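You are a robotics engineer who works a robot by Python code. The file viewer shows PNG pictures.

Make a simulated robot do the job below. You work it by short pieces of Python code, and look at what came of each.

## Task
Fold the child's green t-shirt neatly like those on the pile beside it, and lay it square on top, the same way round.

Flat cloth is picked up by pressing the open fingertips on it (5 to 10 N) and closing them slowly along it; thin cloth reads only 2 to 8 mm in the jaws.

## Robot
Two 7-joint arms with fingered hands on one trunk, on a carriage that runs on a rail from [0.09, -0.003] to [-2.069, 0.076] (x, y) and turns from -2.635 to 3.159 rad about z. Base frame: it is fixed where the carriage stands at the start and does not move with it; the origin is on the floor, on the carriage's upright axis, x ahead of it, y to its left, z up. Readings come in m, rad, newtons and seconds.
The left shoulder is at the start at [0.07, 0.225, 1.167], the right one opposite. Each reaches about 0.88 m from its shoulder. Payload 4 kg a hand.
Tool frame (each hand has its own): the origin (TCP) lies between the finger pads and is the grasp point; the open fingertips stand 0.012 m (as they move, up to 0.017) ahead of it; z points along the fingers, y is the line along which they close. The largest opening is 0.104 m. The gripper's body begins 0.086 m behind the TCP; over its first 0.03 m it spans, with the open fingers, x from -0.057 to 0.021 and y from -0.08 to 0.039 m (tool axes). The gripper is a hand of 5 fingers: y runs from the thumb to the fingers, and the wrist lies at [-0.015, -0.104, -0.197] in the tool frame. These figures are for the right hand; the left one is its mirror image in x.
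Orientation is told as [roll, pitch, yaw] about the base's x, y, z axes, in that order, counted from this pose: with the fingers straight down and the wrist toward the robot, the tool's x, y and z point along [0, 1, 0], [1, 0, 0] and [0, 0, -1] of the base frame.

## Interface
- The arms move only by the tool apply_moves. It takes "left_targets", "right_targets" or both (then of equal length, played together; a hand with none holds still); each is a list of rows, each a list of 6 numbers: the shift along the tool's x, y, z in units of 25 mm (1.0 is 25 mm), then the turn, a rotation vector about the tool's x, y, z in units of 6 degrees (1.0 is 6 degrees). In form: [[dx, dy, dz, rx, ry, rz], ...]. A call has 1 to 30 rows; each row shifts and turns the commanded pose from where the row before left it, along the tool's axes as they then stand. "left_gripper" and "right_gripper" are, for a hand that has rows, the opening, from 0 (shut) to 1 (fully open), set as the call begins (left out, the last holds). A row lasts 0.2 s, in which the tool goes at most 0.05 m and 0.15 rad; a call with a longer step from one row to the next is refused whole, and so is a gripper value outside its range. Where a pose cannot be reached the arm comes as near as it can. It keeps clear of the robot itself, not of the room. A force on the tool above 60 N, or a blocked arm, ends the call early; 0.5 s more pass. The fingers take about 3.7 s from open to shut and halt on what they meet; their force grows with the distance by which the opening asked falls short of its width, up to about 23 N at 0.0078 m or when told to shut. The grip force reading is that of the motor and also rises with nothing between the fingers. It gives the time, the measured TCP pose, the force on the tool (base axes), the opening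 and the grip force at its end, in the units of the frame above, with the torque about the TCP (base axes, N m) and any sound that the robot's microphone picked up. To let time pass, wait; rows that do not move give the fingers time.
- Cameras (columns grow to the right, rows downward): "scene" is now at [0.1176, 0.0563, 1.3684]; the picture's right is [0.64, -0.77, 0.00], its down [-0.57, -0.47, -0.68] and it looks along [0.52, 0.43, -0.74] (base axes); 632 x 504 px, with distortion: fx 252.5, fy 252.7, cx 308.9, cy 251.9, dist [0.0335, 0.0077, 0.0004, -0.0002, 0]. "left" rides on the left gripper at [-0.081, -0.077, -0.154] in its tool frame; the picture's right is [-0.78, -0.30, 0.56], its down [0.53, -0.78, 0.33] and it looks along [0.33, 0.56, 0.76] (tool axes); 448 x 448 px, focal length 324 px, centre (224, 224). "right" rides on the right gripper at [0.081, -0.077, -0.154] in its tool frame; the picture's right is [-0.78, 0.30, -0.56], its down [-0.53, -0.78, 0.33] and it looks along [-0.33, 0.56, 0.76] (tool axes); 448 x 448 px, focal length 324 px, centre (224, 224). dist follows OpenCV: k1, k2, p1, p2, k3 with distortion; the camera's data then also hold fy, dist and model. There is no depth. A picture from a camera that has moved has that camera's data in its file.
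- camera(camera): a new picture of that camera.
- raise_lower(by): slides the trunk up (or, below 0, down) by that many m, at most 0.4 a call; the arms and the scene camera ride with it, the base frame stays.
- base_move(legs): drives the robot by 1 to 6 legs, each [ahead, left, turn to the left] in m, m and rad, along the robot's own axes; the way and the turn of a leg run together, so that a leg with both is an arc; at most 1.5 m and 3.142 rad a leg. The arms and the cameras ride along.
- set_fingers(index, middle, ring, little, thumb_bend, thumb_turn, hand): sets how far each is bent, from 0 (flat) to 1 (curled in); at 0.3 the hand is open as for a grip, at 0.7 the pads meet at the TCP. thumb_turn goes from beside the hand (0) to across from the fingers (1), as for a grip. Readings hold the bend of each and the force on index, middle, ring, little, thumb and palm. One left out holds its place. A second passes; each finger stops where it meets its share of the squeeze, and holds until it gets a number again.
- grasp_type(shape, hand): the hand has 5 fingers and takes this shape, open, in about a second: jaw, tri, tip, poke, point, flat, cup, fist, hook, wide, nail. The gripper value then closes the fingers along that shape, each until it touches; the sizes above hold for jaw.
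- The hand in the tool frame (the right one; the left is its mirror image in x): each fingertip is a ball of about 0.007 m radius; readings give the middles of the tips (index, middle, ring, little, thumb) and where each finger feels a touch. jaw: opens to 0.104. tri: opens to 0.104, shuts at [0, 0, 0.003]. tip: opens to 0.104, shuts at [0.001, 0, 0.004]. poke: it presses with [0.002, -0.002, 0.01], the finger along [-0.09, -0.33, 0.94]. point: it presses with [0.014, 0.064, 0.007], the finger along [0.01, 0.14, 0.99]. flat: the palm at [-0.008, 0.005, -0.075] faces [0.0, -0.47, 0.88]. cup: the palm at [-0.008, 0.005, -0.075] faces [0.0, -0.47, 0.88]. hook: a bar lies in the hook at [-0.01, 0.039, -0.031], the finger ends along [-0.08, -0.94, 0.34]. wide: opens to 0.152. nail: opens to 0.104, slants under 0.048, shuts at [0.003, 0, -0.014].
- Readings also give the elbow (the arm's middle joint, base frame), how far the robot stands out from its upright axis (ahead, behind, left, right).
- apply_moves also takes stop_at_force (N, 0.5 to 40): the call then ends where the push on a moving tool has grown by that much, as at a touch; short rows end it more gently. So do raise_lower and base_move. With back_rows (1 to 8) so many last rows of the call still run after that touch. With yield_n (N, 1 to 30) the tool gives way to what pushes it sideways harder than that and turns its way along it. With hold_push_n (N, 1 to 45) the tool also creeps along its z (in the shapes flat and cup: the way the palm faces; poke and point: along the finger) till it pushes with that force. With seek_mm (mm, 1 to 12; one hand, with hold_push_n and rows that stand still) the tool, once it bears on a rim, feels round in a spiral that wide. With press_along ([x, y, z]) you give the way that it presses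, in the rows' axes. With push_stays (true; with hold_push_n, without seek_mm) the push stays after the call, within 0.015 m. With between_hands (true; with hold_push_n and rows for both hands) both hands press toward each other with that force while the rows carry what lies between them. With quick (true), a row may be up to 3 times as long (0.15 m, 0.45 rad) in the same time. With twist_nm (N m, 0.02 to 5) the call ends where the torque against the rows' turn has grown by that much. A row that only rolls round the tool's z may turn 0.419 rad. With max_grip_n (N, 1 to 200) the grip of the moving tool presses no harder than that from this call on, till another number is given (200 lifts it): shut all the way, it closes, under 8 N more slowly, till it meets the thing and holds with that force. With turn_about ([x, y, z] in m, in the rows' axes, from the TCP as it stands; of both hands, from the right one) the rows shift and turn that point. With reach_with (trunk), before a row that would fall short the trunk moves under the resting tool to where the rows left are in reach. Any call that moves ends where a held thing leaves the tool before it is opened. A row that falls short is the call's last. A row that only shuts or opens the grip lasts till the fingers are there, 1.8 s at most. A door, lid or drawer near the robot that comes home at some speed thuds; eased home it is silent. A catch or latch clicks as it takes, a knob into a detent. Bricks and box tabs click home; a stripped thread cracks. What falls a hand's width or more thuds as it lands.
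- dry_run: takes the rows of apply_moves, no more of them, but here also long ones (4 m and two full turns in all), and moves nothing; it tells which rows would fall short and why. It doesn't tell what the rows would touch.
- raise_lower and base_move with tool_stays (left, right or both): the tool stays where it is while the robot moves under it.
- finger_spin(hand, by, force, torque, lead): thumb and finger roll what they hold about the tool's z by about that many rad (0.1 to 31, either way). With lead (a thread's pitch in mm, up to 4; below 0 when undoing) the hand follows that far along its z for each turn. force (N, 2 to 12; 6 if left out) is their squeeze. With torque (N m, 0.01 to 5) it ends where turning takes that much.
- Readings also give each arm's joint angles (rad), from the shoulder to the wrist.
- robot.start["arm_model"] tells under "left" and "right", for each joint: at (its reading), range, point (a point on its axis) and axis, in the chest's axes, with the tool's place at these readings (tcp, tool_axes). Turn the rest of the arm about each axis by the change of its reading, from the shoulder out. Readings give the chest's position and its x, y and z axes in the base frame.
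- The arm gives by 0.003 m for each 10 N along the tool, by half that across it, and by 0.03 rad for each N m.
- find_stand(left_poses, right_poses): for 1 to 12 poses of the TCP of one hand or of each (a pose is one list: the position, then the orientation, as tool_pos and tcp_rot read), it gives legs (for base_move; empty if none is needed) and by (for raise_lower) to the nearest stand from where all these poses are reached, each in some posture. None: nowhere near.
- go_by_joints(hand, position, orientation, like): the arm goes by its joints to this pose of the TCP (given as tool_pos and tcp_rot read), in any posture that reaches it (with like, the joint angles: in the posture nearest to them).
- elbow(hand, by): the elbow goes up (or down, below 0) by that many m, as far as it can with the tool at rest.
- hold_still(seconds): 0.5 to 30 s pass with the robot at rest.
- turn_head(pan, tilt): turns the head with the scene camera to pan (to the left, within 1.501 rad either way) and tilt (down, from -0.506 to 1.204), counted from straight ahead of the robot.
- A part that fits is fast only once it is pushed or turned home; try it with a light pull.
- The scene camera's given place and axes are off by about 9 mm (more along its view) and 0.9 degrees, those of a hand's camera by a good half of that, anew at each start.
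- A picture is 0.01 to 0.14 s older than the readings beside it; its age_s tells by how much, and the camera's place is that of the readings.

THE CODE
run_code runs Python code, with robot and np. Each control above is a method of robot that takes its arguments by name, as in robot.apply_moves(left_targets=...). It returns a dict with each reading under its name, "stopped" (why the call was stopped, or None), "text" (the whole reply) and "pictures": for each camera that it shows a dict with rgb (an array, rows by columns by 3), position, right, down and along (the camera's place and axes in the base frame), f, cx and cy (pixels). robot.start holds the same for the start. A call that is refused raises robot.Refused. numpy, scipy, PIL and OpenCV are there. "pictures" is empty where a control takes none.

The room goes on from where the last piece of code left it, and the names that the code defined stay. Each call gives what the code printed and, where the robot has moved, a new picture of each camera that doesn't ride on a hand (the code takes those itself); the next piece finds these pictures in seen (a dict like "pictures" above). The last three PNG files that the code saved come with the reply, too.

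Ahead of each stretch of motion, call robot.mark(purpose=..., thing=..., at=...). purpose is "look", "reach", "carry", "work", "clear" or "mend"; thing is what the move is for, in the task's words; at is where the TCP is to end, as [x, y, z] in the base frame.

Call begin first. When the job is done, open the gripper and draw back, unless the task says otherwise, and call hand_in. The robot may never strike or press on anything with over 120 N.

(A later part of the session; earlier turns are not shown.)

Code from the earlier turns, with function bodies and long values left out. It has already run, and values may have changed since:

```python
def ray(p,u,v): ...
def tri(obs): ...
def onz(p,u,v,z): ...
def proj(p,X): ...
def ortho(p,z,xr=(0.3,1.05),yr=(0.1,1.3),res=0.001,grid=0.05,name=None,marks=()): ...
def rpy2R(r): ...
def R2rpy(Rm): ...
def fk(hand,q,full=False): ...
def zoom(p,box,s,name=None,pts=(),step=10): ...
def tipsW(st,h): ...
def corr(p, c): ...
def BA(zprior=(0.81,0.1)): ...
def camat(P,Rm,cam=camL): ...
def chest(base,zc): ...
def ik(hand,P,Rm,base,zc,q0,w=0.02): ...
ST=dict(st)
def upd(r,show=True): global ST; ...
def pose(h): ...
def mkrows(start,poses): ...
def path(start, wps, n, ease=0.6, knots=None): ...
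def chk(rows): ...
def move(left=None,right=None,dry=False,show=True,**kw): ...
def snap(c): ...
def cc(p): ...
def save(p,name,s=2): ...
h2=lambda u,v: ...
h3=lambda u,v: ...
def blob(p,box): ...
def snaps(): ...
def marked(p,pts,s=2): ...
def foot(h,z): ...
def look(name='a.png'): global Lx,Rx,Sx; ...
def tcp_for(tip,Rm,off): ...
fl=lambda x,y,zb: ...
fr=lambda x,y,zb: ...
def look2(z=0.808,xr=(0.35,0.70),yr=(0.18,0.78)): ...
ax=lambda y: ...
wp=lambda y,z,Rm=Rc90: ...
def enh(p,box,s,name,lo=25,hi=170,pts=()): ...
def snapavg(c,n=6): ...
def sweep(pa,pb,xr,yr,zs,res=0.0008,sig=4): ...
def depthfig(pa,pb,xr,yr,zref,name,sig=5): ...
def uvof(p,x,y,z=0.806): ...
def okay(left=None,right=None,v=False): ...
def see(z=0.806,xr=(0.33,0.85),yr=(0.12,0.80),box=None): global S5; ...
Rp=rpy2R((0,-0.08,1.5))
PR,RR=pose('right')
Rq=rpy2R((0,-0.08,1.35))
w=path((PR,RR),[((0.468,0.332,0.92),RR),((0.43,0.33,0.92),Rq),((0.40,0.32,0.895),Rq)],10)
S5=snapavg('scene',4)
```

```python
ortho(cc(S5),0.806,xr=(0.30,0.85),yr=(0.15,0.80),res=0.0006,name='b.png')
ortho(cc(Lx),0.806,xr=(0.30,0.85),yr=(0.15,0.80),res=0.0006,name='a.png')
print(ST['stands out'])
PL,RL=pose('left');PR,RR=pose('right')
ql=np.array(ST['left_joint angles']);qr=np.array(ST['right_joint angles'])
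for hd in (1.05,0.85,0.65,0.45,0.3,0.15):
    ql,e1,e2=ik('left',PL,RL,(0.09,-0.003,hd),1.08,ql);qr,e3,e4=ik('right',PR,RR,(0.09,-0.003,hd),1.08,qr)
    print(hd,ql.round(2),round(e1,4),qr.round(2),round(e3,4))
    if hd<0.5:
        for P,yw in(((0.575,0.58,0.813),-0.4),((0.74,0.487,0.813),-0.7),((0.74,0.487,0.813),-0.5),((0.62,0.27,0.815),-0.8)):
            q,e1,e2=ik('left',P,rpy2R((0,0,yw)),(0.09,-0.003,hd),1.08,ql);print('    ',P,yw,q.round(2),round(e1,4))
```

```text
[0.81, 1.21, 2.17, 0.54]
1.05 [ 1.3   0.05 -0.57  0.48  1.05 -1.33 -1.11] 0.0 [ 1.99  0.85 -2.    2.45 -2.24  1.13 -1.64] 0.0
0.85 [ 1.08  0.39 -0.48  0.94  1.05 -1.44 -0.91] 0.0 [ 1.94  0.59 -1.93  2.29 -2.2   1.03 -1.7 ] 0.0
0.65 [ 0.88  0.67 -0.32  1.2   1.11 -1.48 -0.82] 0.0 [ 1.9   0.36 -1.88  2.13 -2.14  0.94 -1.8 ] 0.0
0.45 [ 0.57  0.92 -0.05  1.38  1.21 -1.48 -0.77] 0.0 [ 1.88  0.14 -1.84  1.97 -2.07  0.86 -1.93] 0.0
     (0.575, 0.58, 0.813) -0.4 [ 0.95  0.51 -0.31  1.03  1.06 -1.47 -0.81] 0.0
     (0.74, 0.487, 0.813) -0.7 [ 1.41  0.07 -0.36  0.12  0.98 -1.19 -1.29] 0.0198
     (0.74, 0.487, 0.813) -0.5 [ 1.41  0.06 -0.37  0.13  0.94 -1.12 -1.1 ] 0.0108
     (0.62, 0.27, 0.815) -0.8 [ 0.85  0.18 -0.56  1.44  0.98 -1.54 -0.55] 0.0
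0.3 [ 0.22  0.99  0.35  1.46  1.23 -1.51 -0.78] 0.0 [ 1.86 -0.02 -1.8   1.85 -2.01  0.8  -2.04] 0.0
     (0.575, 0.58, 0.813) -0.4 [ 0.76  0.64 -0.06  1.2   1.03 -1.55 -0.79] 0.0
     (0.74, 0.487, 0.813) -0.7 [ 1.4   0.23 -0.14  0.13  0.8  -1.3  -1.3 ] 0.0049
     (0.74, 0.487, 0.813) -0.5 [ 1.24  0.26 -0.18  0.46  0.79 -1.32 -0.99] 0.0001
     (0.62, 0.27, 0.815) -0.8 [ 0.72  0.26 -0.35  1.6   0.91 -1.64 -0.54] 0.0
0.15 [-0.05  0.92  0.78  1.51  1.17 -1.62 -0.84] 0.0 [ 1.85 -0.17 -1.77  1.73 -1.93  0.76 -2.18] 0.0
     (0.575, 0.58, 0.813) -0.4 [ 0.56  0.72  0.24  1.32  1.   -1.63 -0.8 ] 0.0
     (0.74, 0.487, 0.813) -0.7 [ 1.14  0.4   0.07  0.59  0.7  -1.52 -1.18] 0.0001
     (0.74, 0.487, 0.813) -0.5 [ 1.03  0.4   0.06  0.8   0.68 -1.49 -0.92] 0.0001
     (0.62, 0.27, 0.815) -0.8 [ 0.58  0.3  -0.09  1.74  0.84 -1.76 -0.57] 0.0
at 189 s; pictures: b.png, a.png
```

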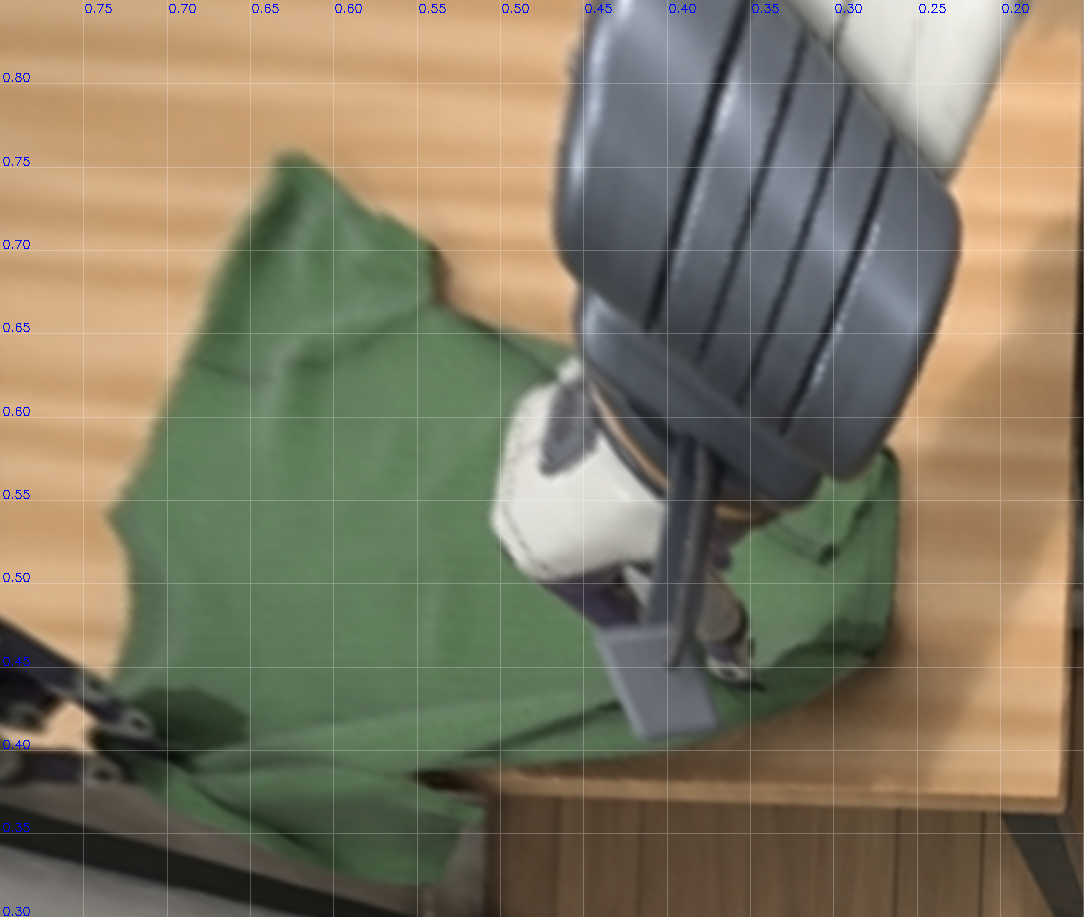

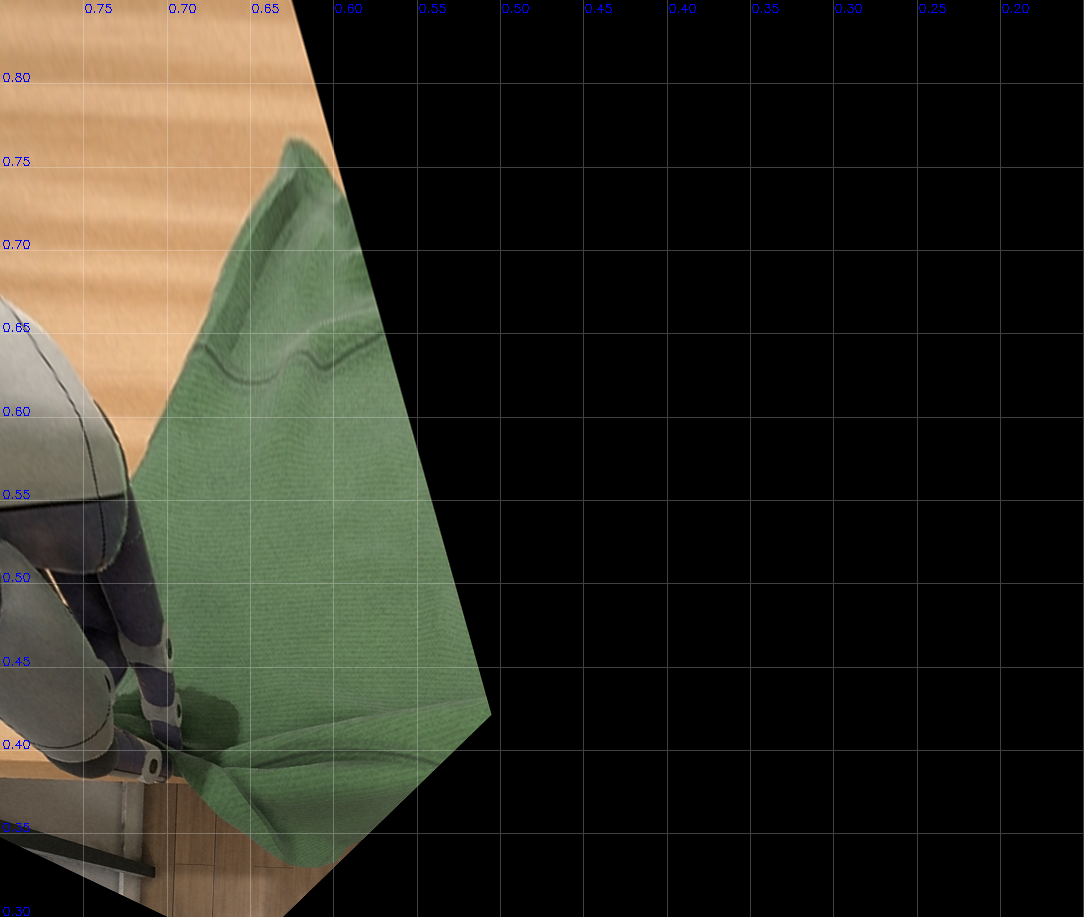

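```python
robot.mark(purpose='mend',thing='green t-shirt',at=[0.565,0.565,0.85])
r=upd(robot.base_move(legs=[[0,0,-0.87]],tool_stays='both'))
r=upd(robot.turn_head(pan=0.55,tilt=0.83),False)
```

```text
t 196.7 stopped: None base [0.0911, -0.0047, 0.191] chest [0.0896, -0.0032, 1.0805]
  left [0.3853, 0.6929, 0.828] [0.098, 0.054, -0.197] F [0.4, -0.8, 0.0] w 0.0032 g 23.0 ff [0.0, 0.0, 0.1, 0.0, 0.0, 0.0] q [-0.195, 1.077, 0.663, 1.503, 1.363, -1.429, -0.766]
  right [0.3982, 0.3209, 0.8945] [0.003, -0.08, 1.356] F [0.1, 0.4, -0.3] w 0.0 g 22.7 ff [0.0, 0.0, 0.1, 0.0, 0.0, 0.0] q [1.864, -0.143, -1.789, 1.758, -1.95, 0.763, -2.131]
at 199 s; pictures: scene
```

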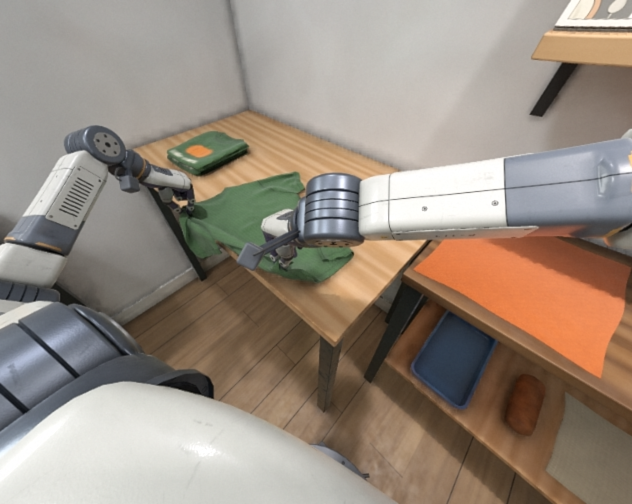

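```python
PL,RL=pose('left')
robot.mark(purpose='mend',thing='green t-shirt',at=[0.565,0.565,0.85])
Rs=rpy2R((0,0,-0.45))
w=[(PL,RL)]*3+path((PL,RL),[(PL+[0.005,0.005,0.045],RL),((0.47,0.64,0.90),rpy2R((0.03,0,-0.3))),((0.565,0.565,0.85),Rs)],11)
if okay(left=w):
    move(left=w,left_gripper=0.8)
    upd(robot.grasp_type(shape='jaw',hand='left'))
see()
print(tipsW(ST,'left'))
```

```text
t 202.6 stopped: None base [0.0911, -0.0047, 0.191] chest [0.0895, -0.0033, 1.0805]
  left [0.5646, 0.5645, 0.8494] [0.0, 0.002, -0.447] F [0.1, 0.1, 0.1] w 0.0816 g 0.1 ff [0.1, 0.1, 0.0, 0.0, 0.0, 0.0] q [0.649, 1.033, -0.251, 1.384, 1.428, -1.393, -0.639]
  right [0.398, 0.3209, 0.8946] [0.003, -0.08, 1.356] F [0.1, 0.0, -0.2] w 0.0 g 23.1 ff [0.0, 0.1, 0.0, 0.1, 0.1, 0.0] q [1.864, -0.143, -1.789, 1.756, -1.95, 0.763, -2.131]
  >> left joints allow a turn about the tool's z of: [1.222, -3.84]
t 203.5 stopped: None base [0.0911, -0.0047, 0.191] chest [0.0896, -0.0032, 1.0805]
  left [0.5645, 0.5647, 0.8495] [0.0, 0.002, -0.447] F [0.3, 0.2, 0.2] w 0.0955 g 0.1 ff [0.1, 0.0, 0.0, 0.1, 0.0, 0.1] q [0.648, 1.033, -0.25, 1.384, 1.429, -1.393, -0.639]
  right [0.3982, 0.3209, 0.8946] [0.003, -0.08, 1.356] F [0.1, 0.0, -0.2] w 0.0 g 22.7 ff [0.0, 0.2, 0.0, 0.1, 0.1, 0.0] q [1.864, -0.143, -1.789, 1.756, -1.95, 0.763, -2.131]
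[[0.6137 0.5347 0.8462]
 [0.6165 0.5521 0.8444]
 [0.6252 0.5667 0.8476]
 [0.6245 0.5842 0.8636]
 [0.5114 0.5895 0.8477]]
at 207 s; pictures: scene, a.png, b.png
```

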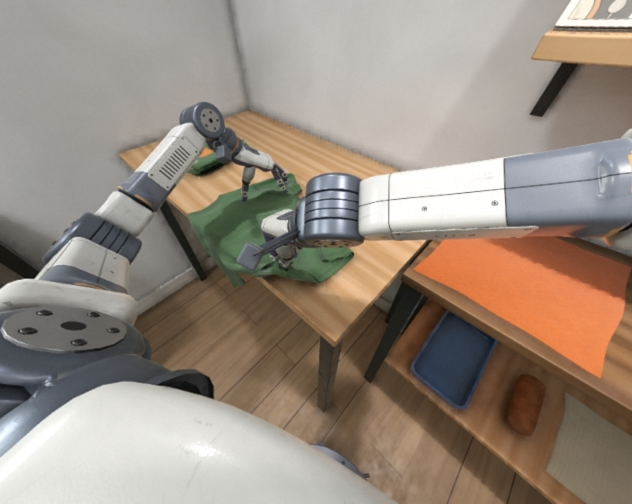

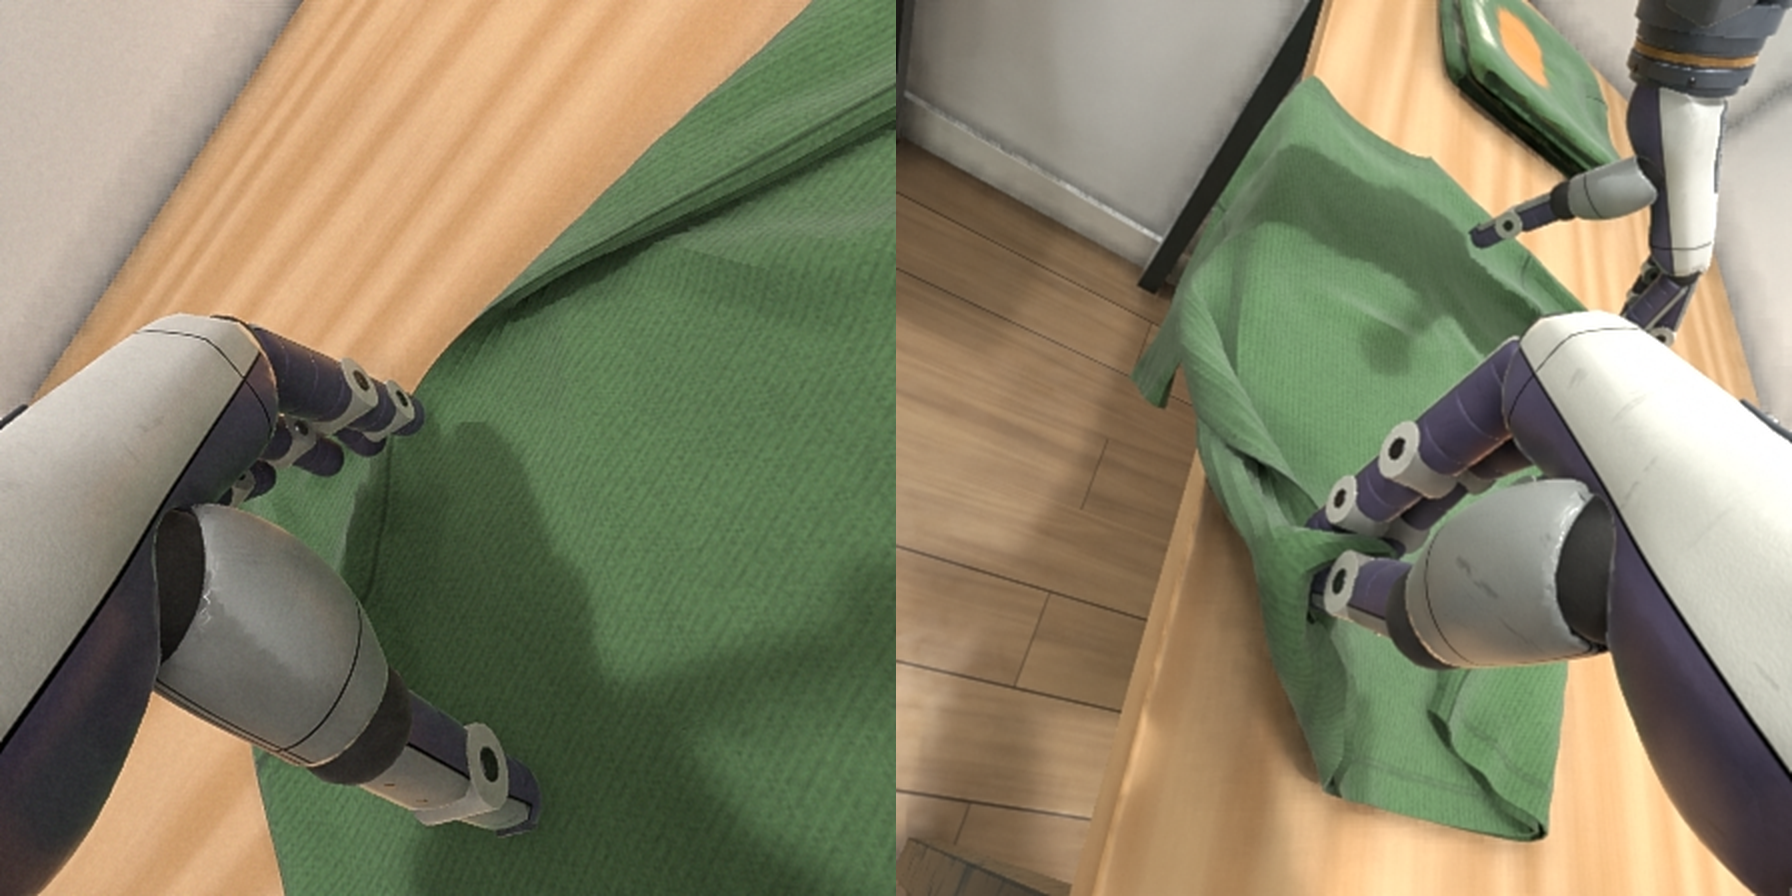

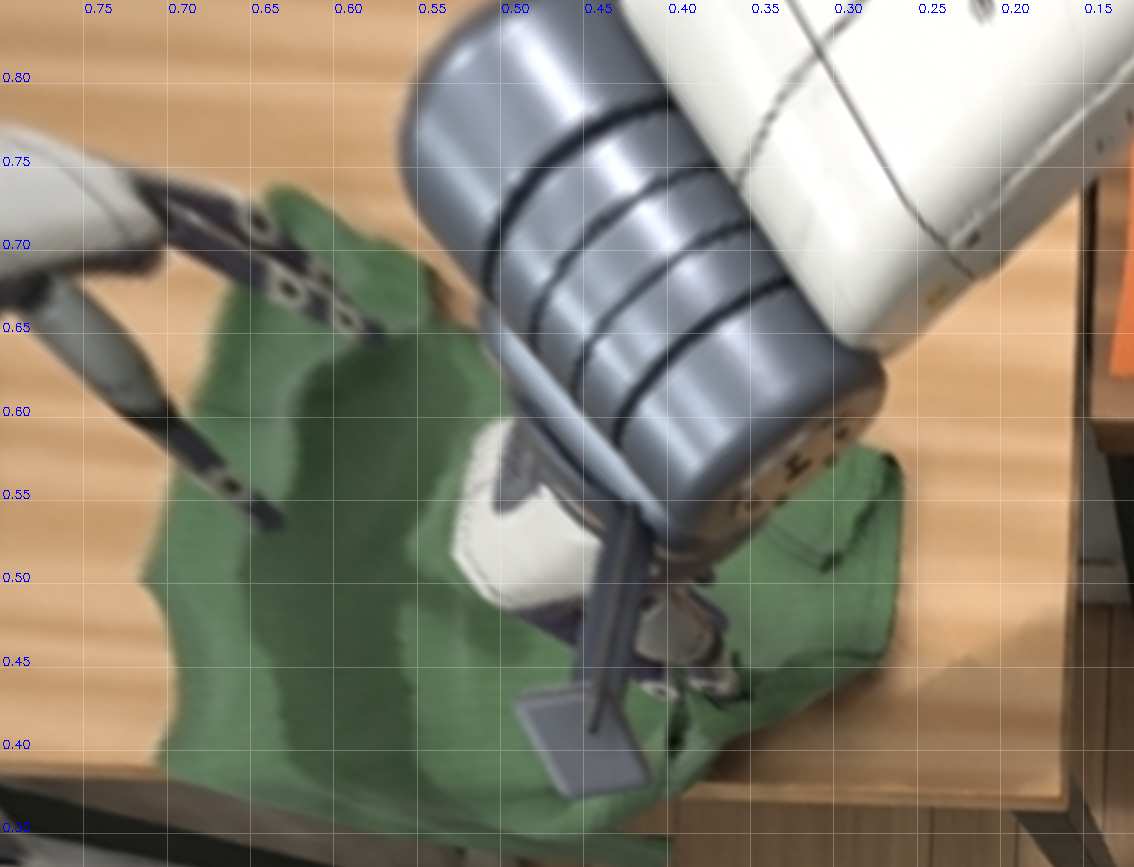

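```python
PL,RL=pose('left');PR,RR=pose('right')
robot.mark(purpose='mend',thing='green t-shirt',at=[0.755,0.55,0.812])
Rs=rpy2R((0,-0.015,-0.28));Re=rpy2R((0,-0.015,-0.66))
w=path((PL,RL),[((0.555,0.565,0.820),Rs)],4)
# check the slide first
l=w+path(w[-1],[((0.755,0.55,0.81),Re)],14);r=[(PR,RR)]*4+path((PR,RR),[((0.4635,0.346,0.865),rpy2R((0,-0.08,1.1)))],14)
if okay(l,r):
    move(left=w,left_gripper=0.9,show=False)
    move(left=[pose('left')]*5,hold_push_n=5)
    print(tipsW(ST,'left'))
```

```text
left hand would fall short: row 16, 17, 18 (row 16: the arm is stretched; short by 0.013 m and 0.017 rad; no clear posture reaches the last pose from here; it does with the tool turned by [0.419, -0.314, 0.017] rad about the base
at 208 s; pictures: scene
```

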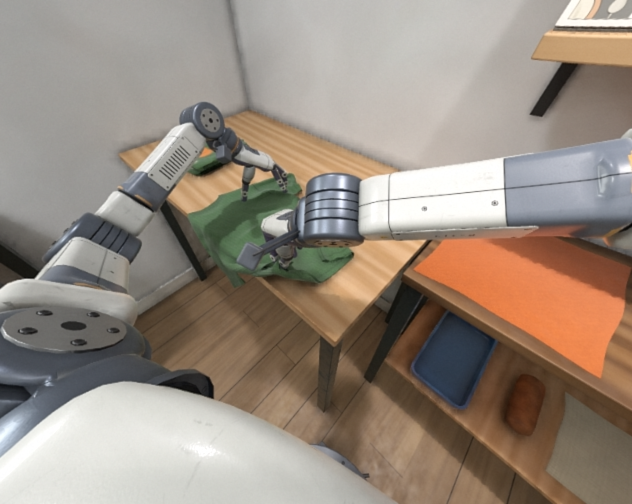

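```python
Rs=rpy2R((0,-0.015,-0.10));Re=rpy2R((0,-0.015,-0.48))
w=path((PL,RL),[((0.538,0.565,0.820),Rs)],5)
l=w+path(w[-1],[((0.738,0.552,0.81),Re)],14);r=[(PR,RR)]*5+path((PR,RR),[((0.4635,0.342,0.865),rpy2R((0,-0.08,1.1)))],14)
robot.mark(purpose='mend',thing='green t-shirt',at=[0.738,0.552,0.812])
if okay(l,r):
    move(left=w,left_gripper=0.9,show=False)
    move(left=[pose('left')]*5,hold_push_n=5)
    print(tipsW(ST,'left'))
```

```text
t 211.3 stopped: None base [0.0911, -0.0047, 0.191] chest [0.0892, -0.0037, 1.0806]
  left [0.5382, 0.5649, 0.8134] [0.0, -0.012, -0.105] F [-0.9, 0.0, 5.0] w 0.0911 g 2.5 ff [0.0, 0.0, 0.1, 0.0, 0.0, 0.0] q [0.318, 1.134, -0.131, 1.613, 1.288, -1.143, -0.211]
  right [0.3978, 0.3205, 0.8948] [0.002, -0.08, 1.356] F [0.0, 0.0, -0.3] w 0.0 g 23.6 ff [0.0, 0.1, 0.0, 0.1, 0.0, 0.1] q [1.864, -0.143, -1.789, 1.758, -1.95, 0.763, -2.131]
  >> left joints allow a turn about the tool's z of: [2.618, -1.745]
[[0.5899 0.5533 0.809 ]
 [0.5915 0.5709 0.8109]
 [0.5913 0.587  0.8136]
 [0.5908 0.6028 0.8292]
 [0.4883 0.5699 0.8086]]
at 211 s; pictures: scene
```

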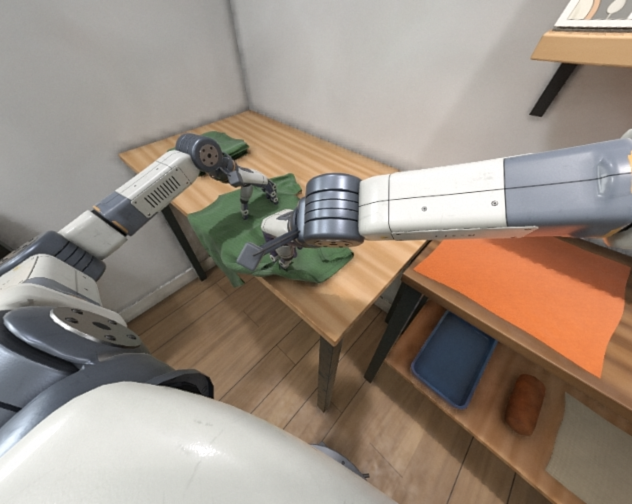

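```python
PL,RL=pose('left');PR,RR=pose('right')
l=path((PL,RL),[((0.738,0.552,PL[2]),Re)],16);r=path((PR,RR),[((0.4635,0.342,0.865),rpy2R((0,-0.08,1.1)))],16)
move(left=l,right=r)
see(xr=(0.33,1.0))
```

```text
t 215.2 stopped: None base [0.0911, -0.0047, 0.191] chest [0.0892, -0.0039, 1.0814]
  left [0.7373, 0.5516, 0.8132] [0.005, -0.021, -0.478] F [-1.7, 0.0, 4.0] w 0.0922 g 1.1 ff [0.0, 0.1, 0.1, 0.0, 0.1, 0.1] q [1.326, 0.496, -0.483, 0.257, 1.178, -1.243, -1.133]
  right [0.4636, 0.3418, 0.8649] [0.002, -0.082, 1.103] F [0.4, 0.5, -0.2] w 0.0 g 22.6 ff [0.1, 0.0, 0.1, 0.1, 0.0, 0.1] q [1.529, -0.152, -1.618, 1.578, -2.199, 1.063, -2.155]
  >> left joints allow a turn about the tool's z of: [0.0, -1.92]
  >> right joints allow a turn about the tool's z of: [0.698, -0.524]
at 215 s; pictures: scene, a.png, b.png
```

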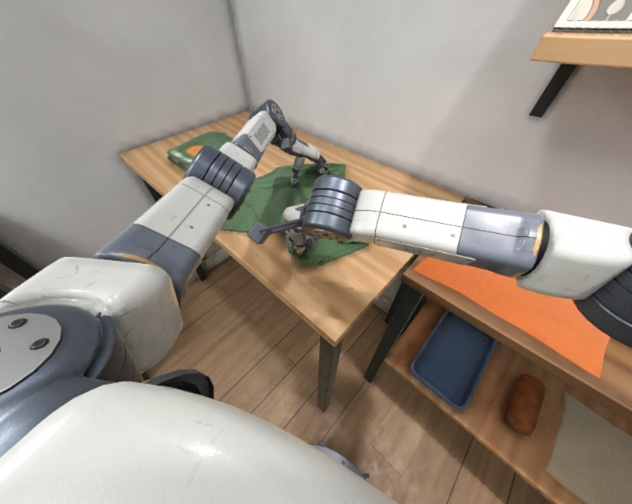

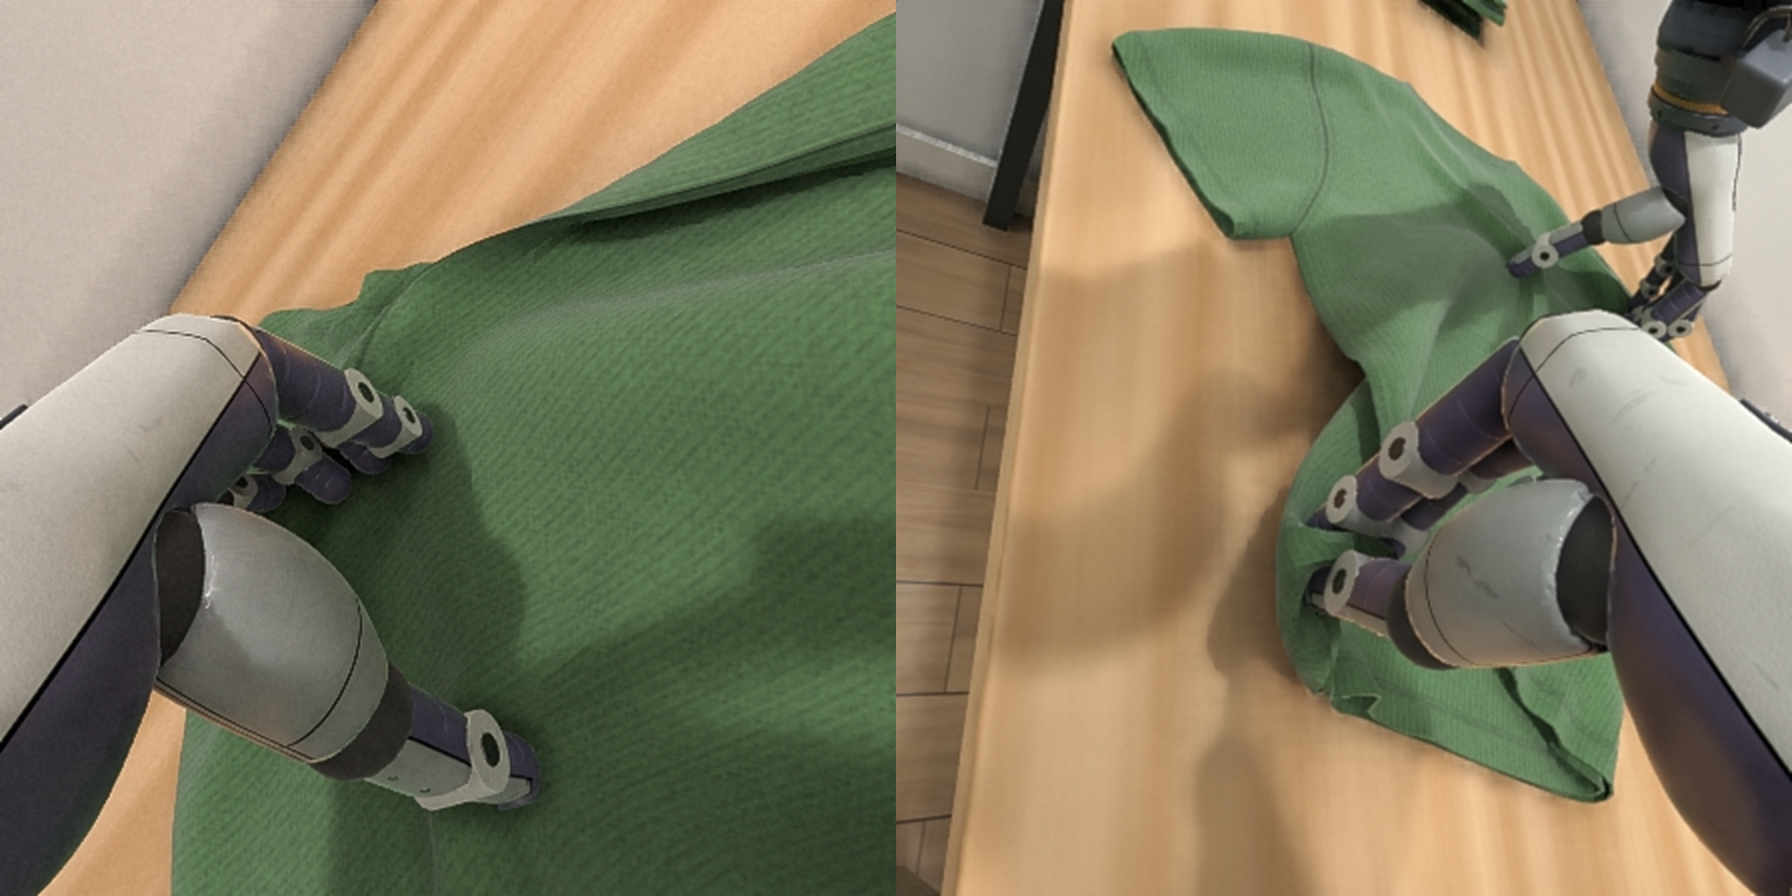

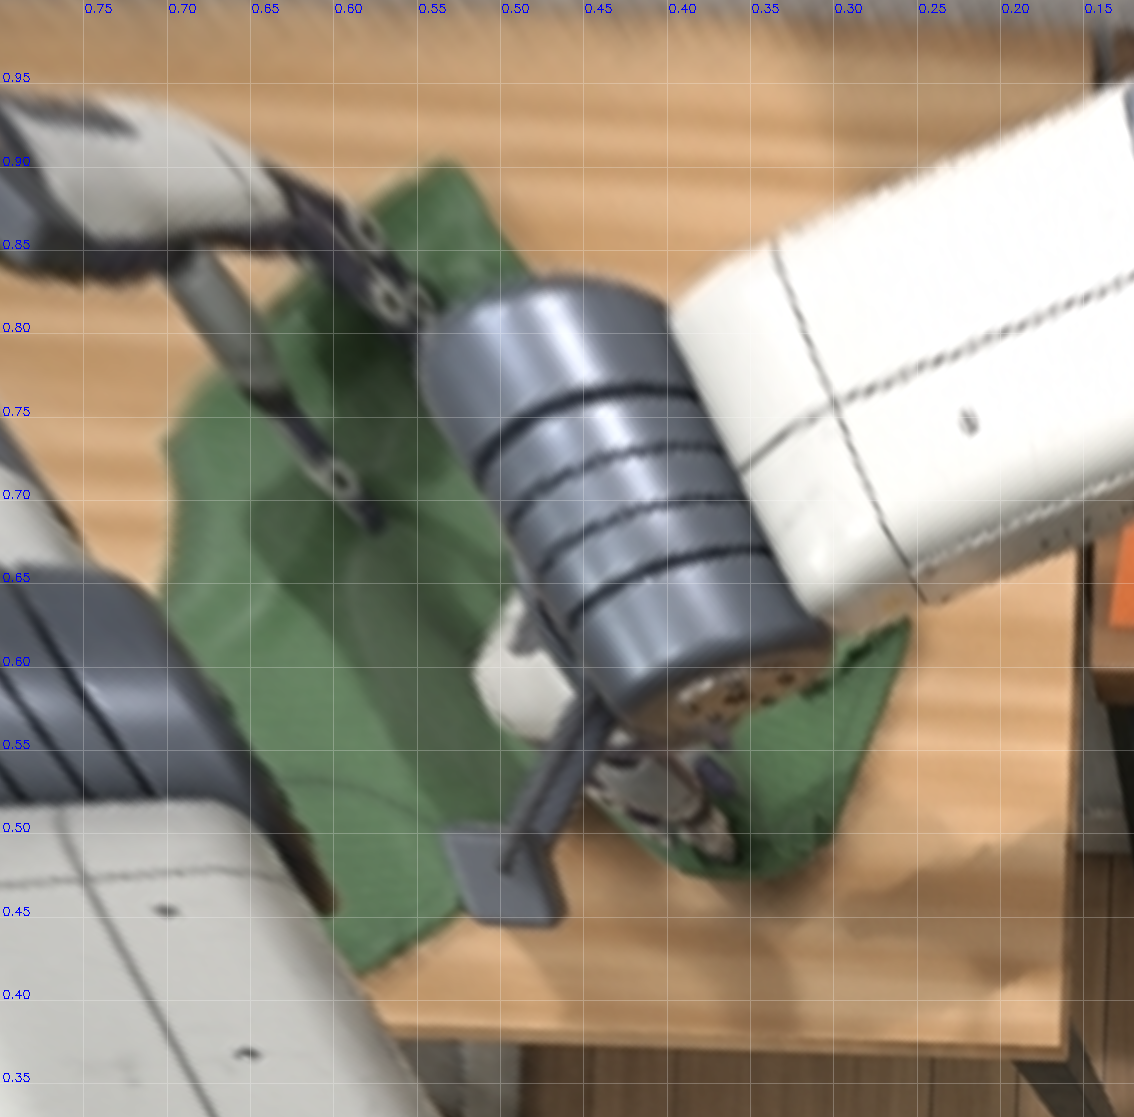

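```python
ortho(cc(Rx),0.806,xr=(0.35,0.85),yr=(0.18,0.80),res=0.0006,name='a.png')
ortho(cc(Lx),0.806,xr=(0.55,1.0),yr=(0.18,0.80),res=0.0006,name='b.png')
```

```text
at 215 s; pictures: a.png, b.png
```

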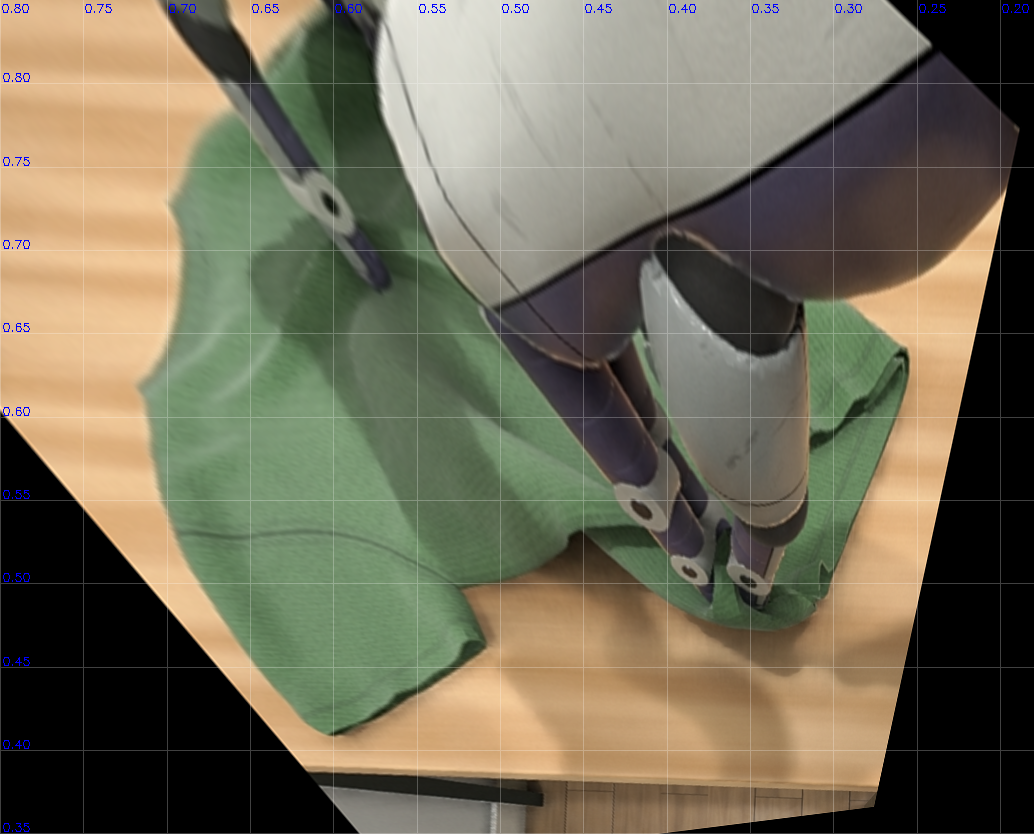

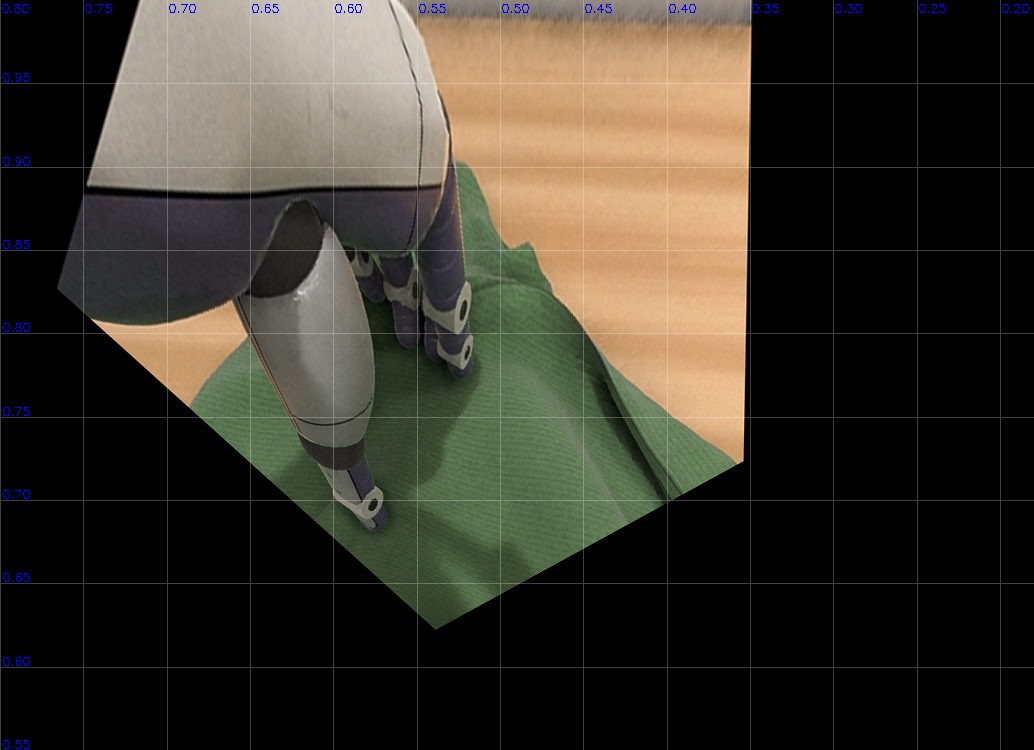

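```python
PL,RL=pose('left');PR,RR=pose('right')
robot.mark(purpose='mend',thing='green t-shirt',at=[0.645,0.345,0.815])
Rs=rpy2R((0,0,-1.3))
l=path((PL,RL),[(PL+[-0.005,-0.005,0.035],RL),((0.69,0.45,0.875),rpy2R((0,0,-0.95))),((0.647,0.348,0.85),Rs)],13)
r=path((PR,RR),[((0.458,0.335,0.845),RR)],13)
if okay(l,r):
    move(left=l,right=r,left_gripper=0.5)
    see(xr=(0.33,1.0))
    ortho(cc(Lx),0.808,xr=(0.50,0.85),yr=(0.15,0.50),res=0.0005,name='c.png',marks=tipsW(ST,'left'))
```

```text
t 216.4 stopped: stopped in row 4 (left hand): the held thing left the tool; the commanded pose is now the measured one base [0.0911, -0.0047, 0.191] chest [0.0894, -0.0031, 1.0814]
  left [0.7282, 0.5403, 0.8547] [0.005, -0.019, -0.55] F [-0.1, 0.2, -0.2] w 0.051 g 0.0 ff [0.0, 0.0, 0.1, 0.0, 0.0, 0.0] q [1.278, 0.559, -0.475, 0.503, 1.183, -1.377, -1.033]
  right [0.4626, 0.3414, 0.861] [0.002, -0.082, 1.103] F [0.1, -0.1, 0.0] w 0.0 g 23.2 ff [0.0, 0.0, 0.1, 0.0, 0.1, 0.0] q [1.524, -0.15, -1.625, 1.583, -2.208, 1.059, -2.15]
  >> left joints allow a turn about the tool's z of: [0.0, -2.443]
  >> right joints allow a turn about the tool's z of: [0.698, -0.524]
  >> stopped in row 4 (left hand): the held thing left the tool; the commanded pose is now the measured one
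at 217 s; pictures: scene, a.png, b.png, c.png
```

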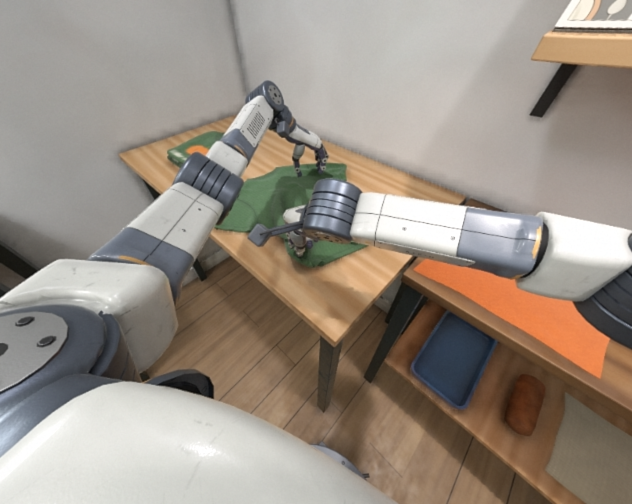

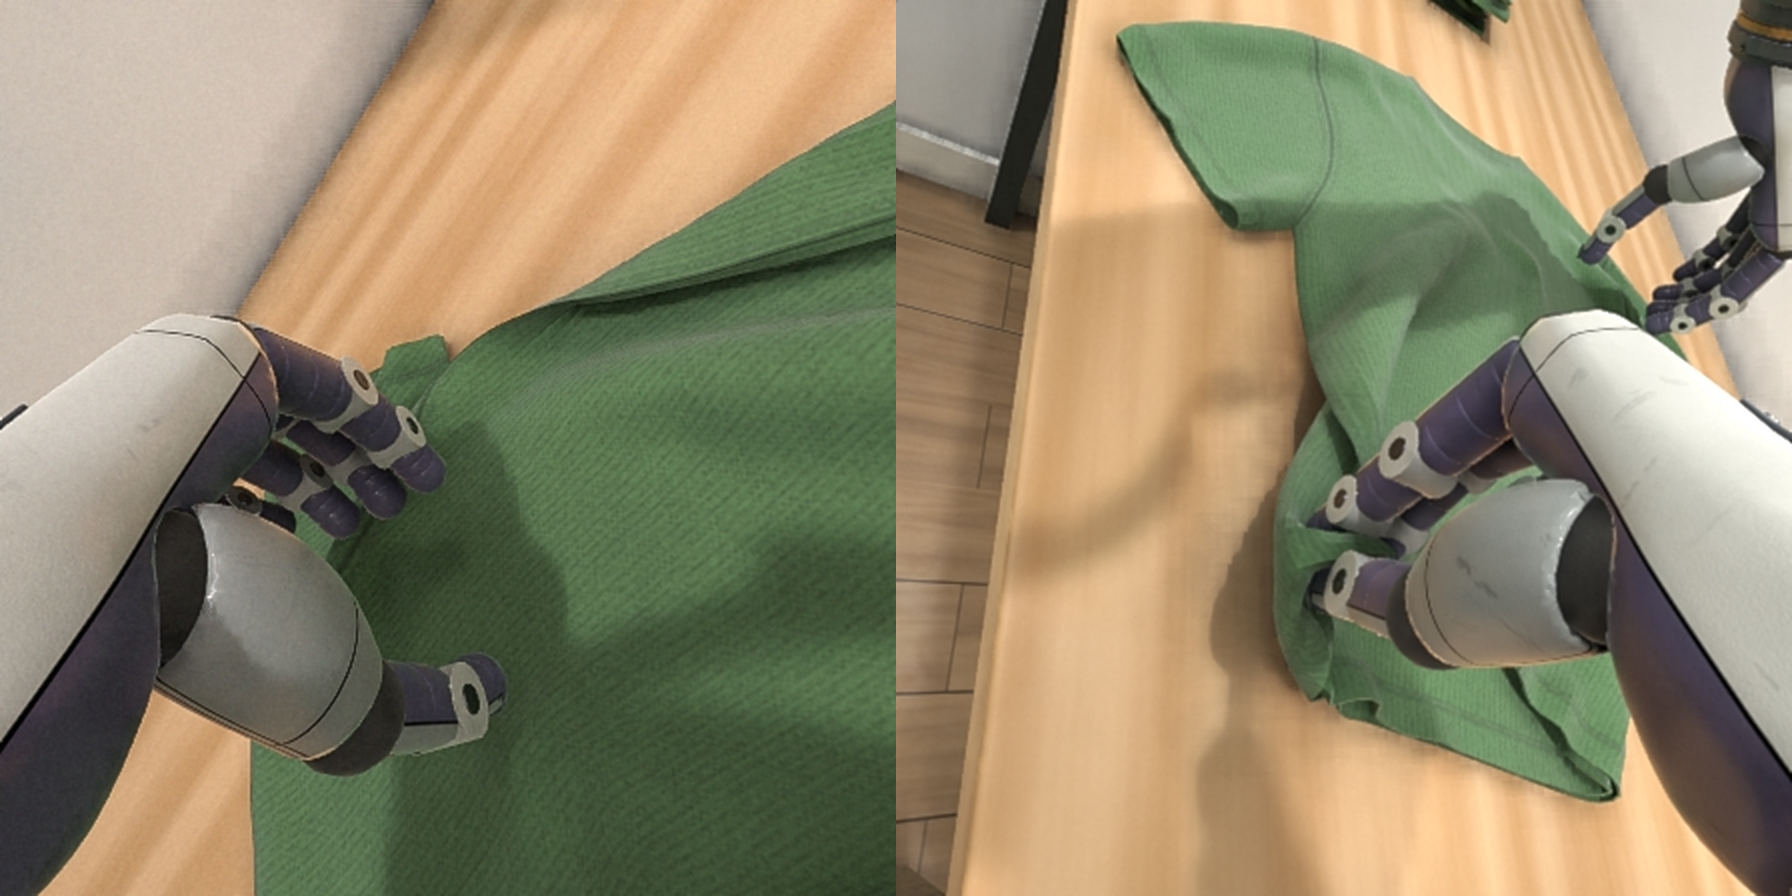

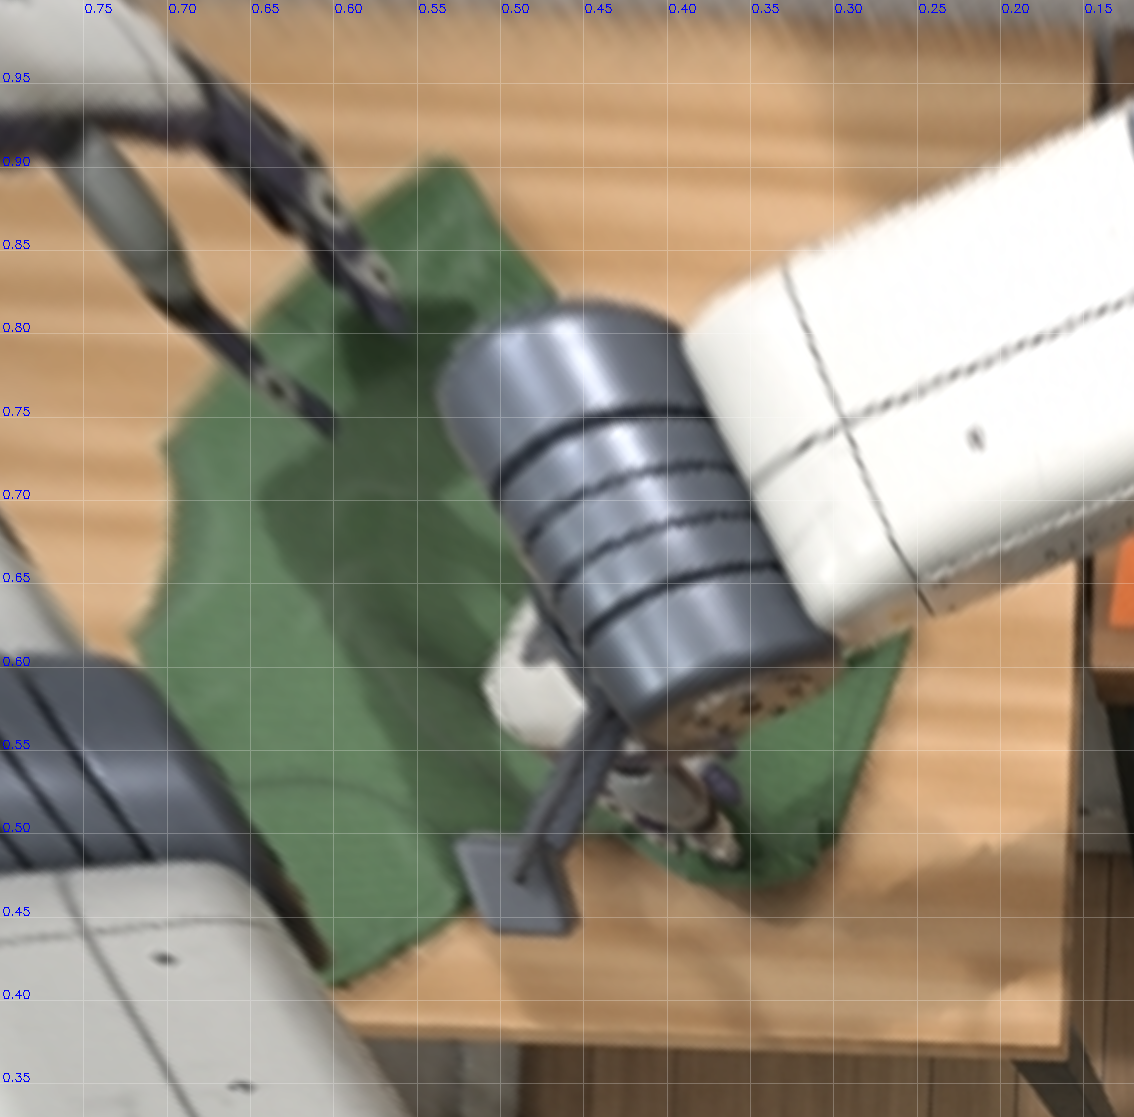

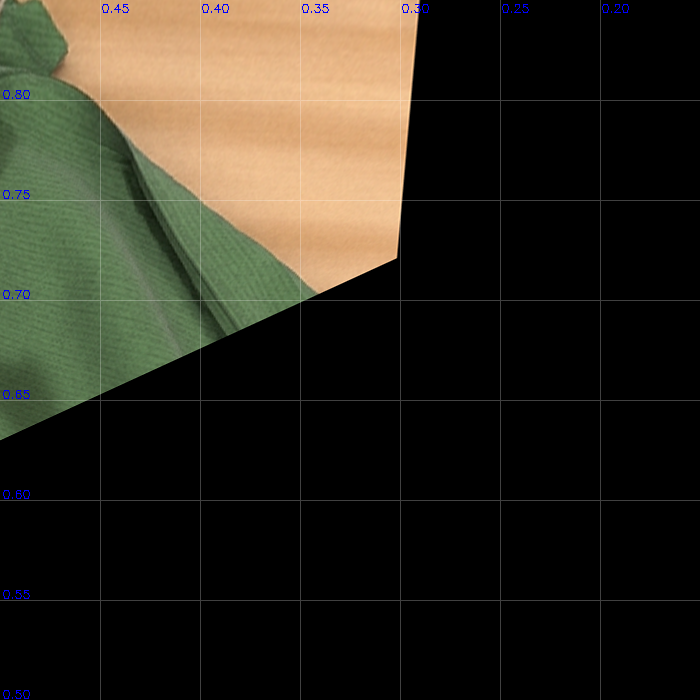

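```python
PL,RL=pose('left');PR,RR=pose('right')
l=path((PL,RL),[((0.69,0.45,0.875),rpy2R((0,0,-0.95))),((0.647,0.348,0.85),Rs)],10)
r=path((PR,RR),[((0.458,0.335,0.845),RR)],10)
if okay(l,r):
    move(left=l,right=r)
    look()
    ortho(cc(Lx),0.808,xr=(0.50,0.85),yr=(0.15,0.50),res=0.0005,name='c.png',marks=tipsW(ST,'left'))
```

```text
t 219.0 stopped: None base [0.0911, -0.0047, 0.191] chest [0.0897, -0.0033, 1.0816]
  left [0.6472, 0.3478, 0.8497] [-0.002, 0.002, -1.3] F [0.1, 0.4, 0.0] w 0.0513 g 0.0 ff [0.0, 0.1, 0.0, 0.0, 0.0, 0.0] q [0.977, 0.546, -0.475, 1.22, 1.393, -1.738, -1.094]
  right [0.4583, 0.3345, 0.8452] [0.002, -0.082, 1.103] F [0.0, 0.1, 0.0] w 0.0 g 23.3 ff [0.1, 0.1, 0.0, 0.1, 0.0, 0.0] q [1.443, -0.133, -1.602, 1.614, -2.281, 1.098, -2.161]
  >> left joints allow a turn about the tool's z of: [1.745, -1.571]
  >> right joints allow a turn about the tool's z of: [0.873, -0.524]
at 219 s; pictures: scene, a.png, c.png
```

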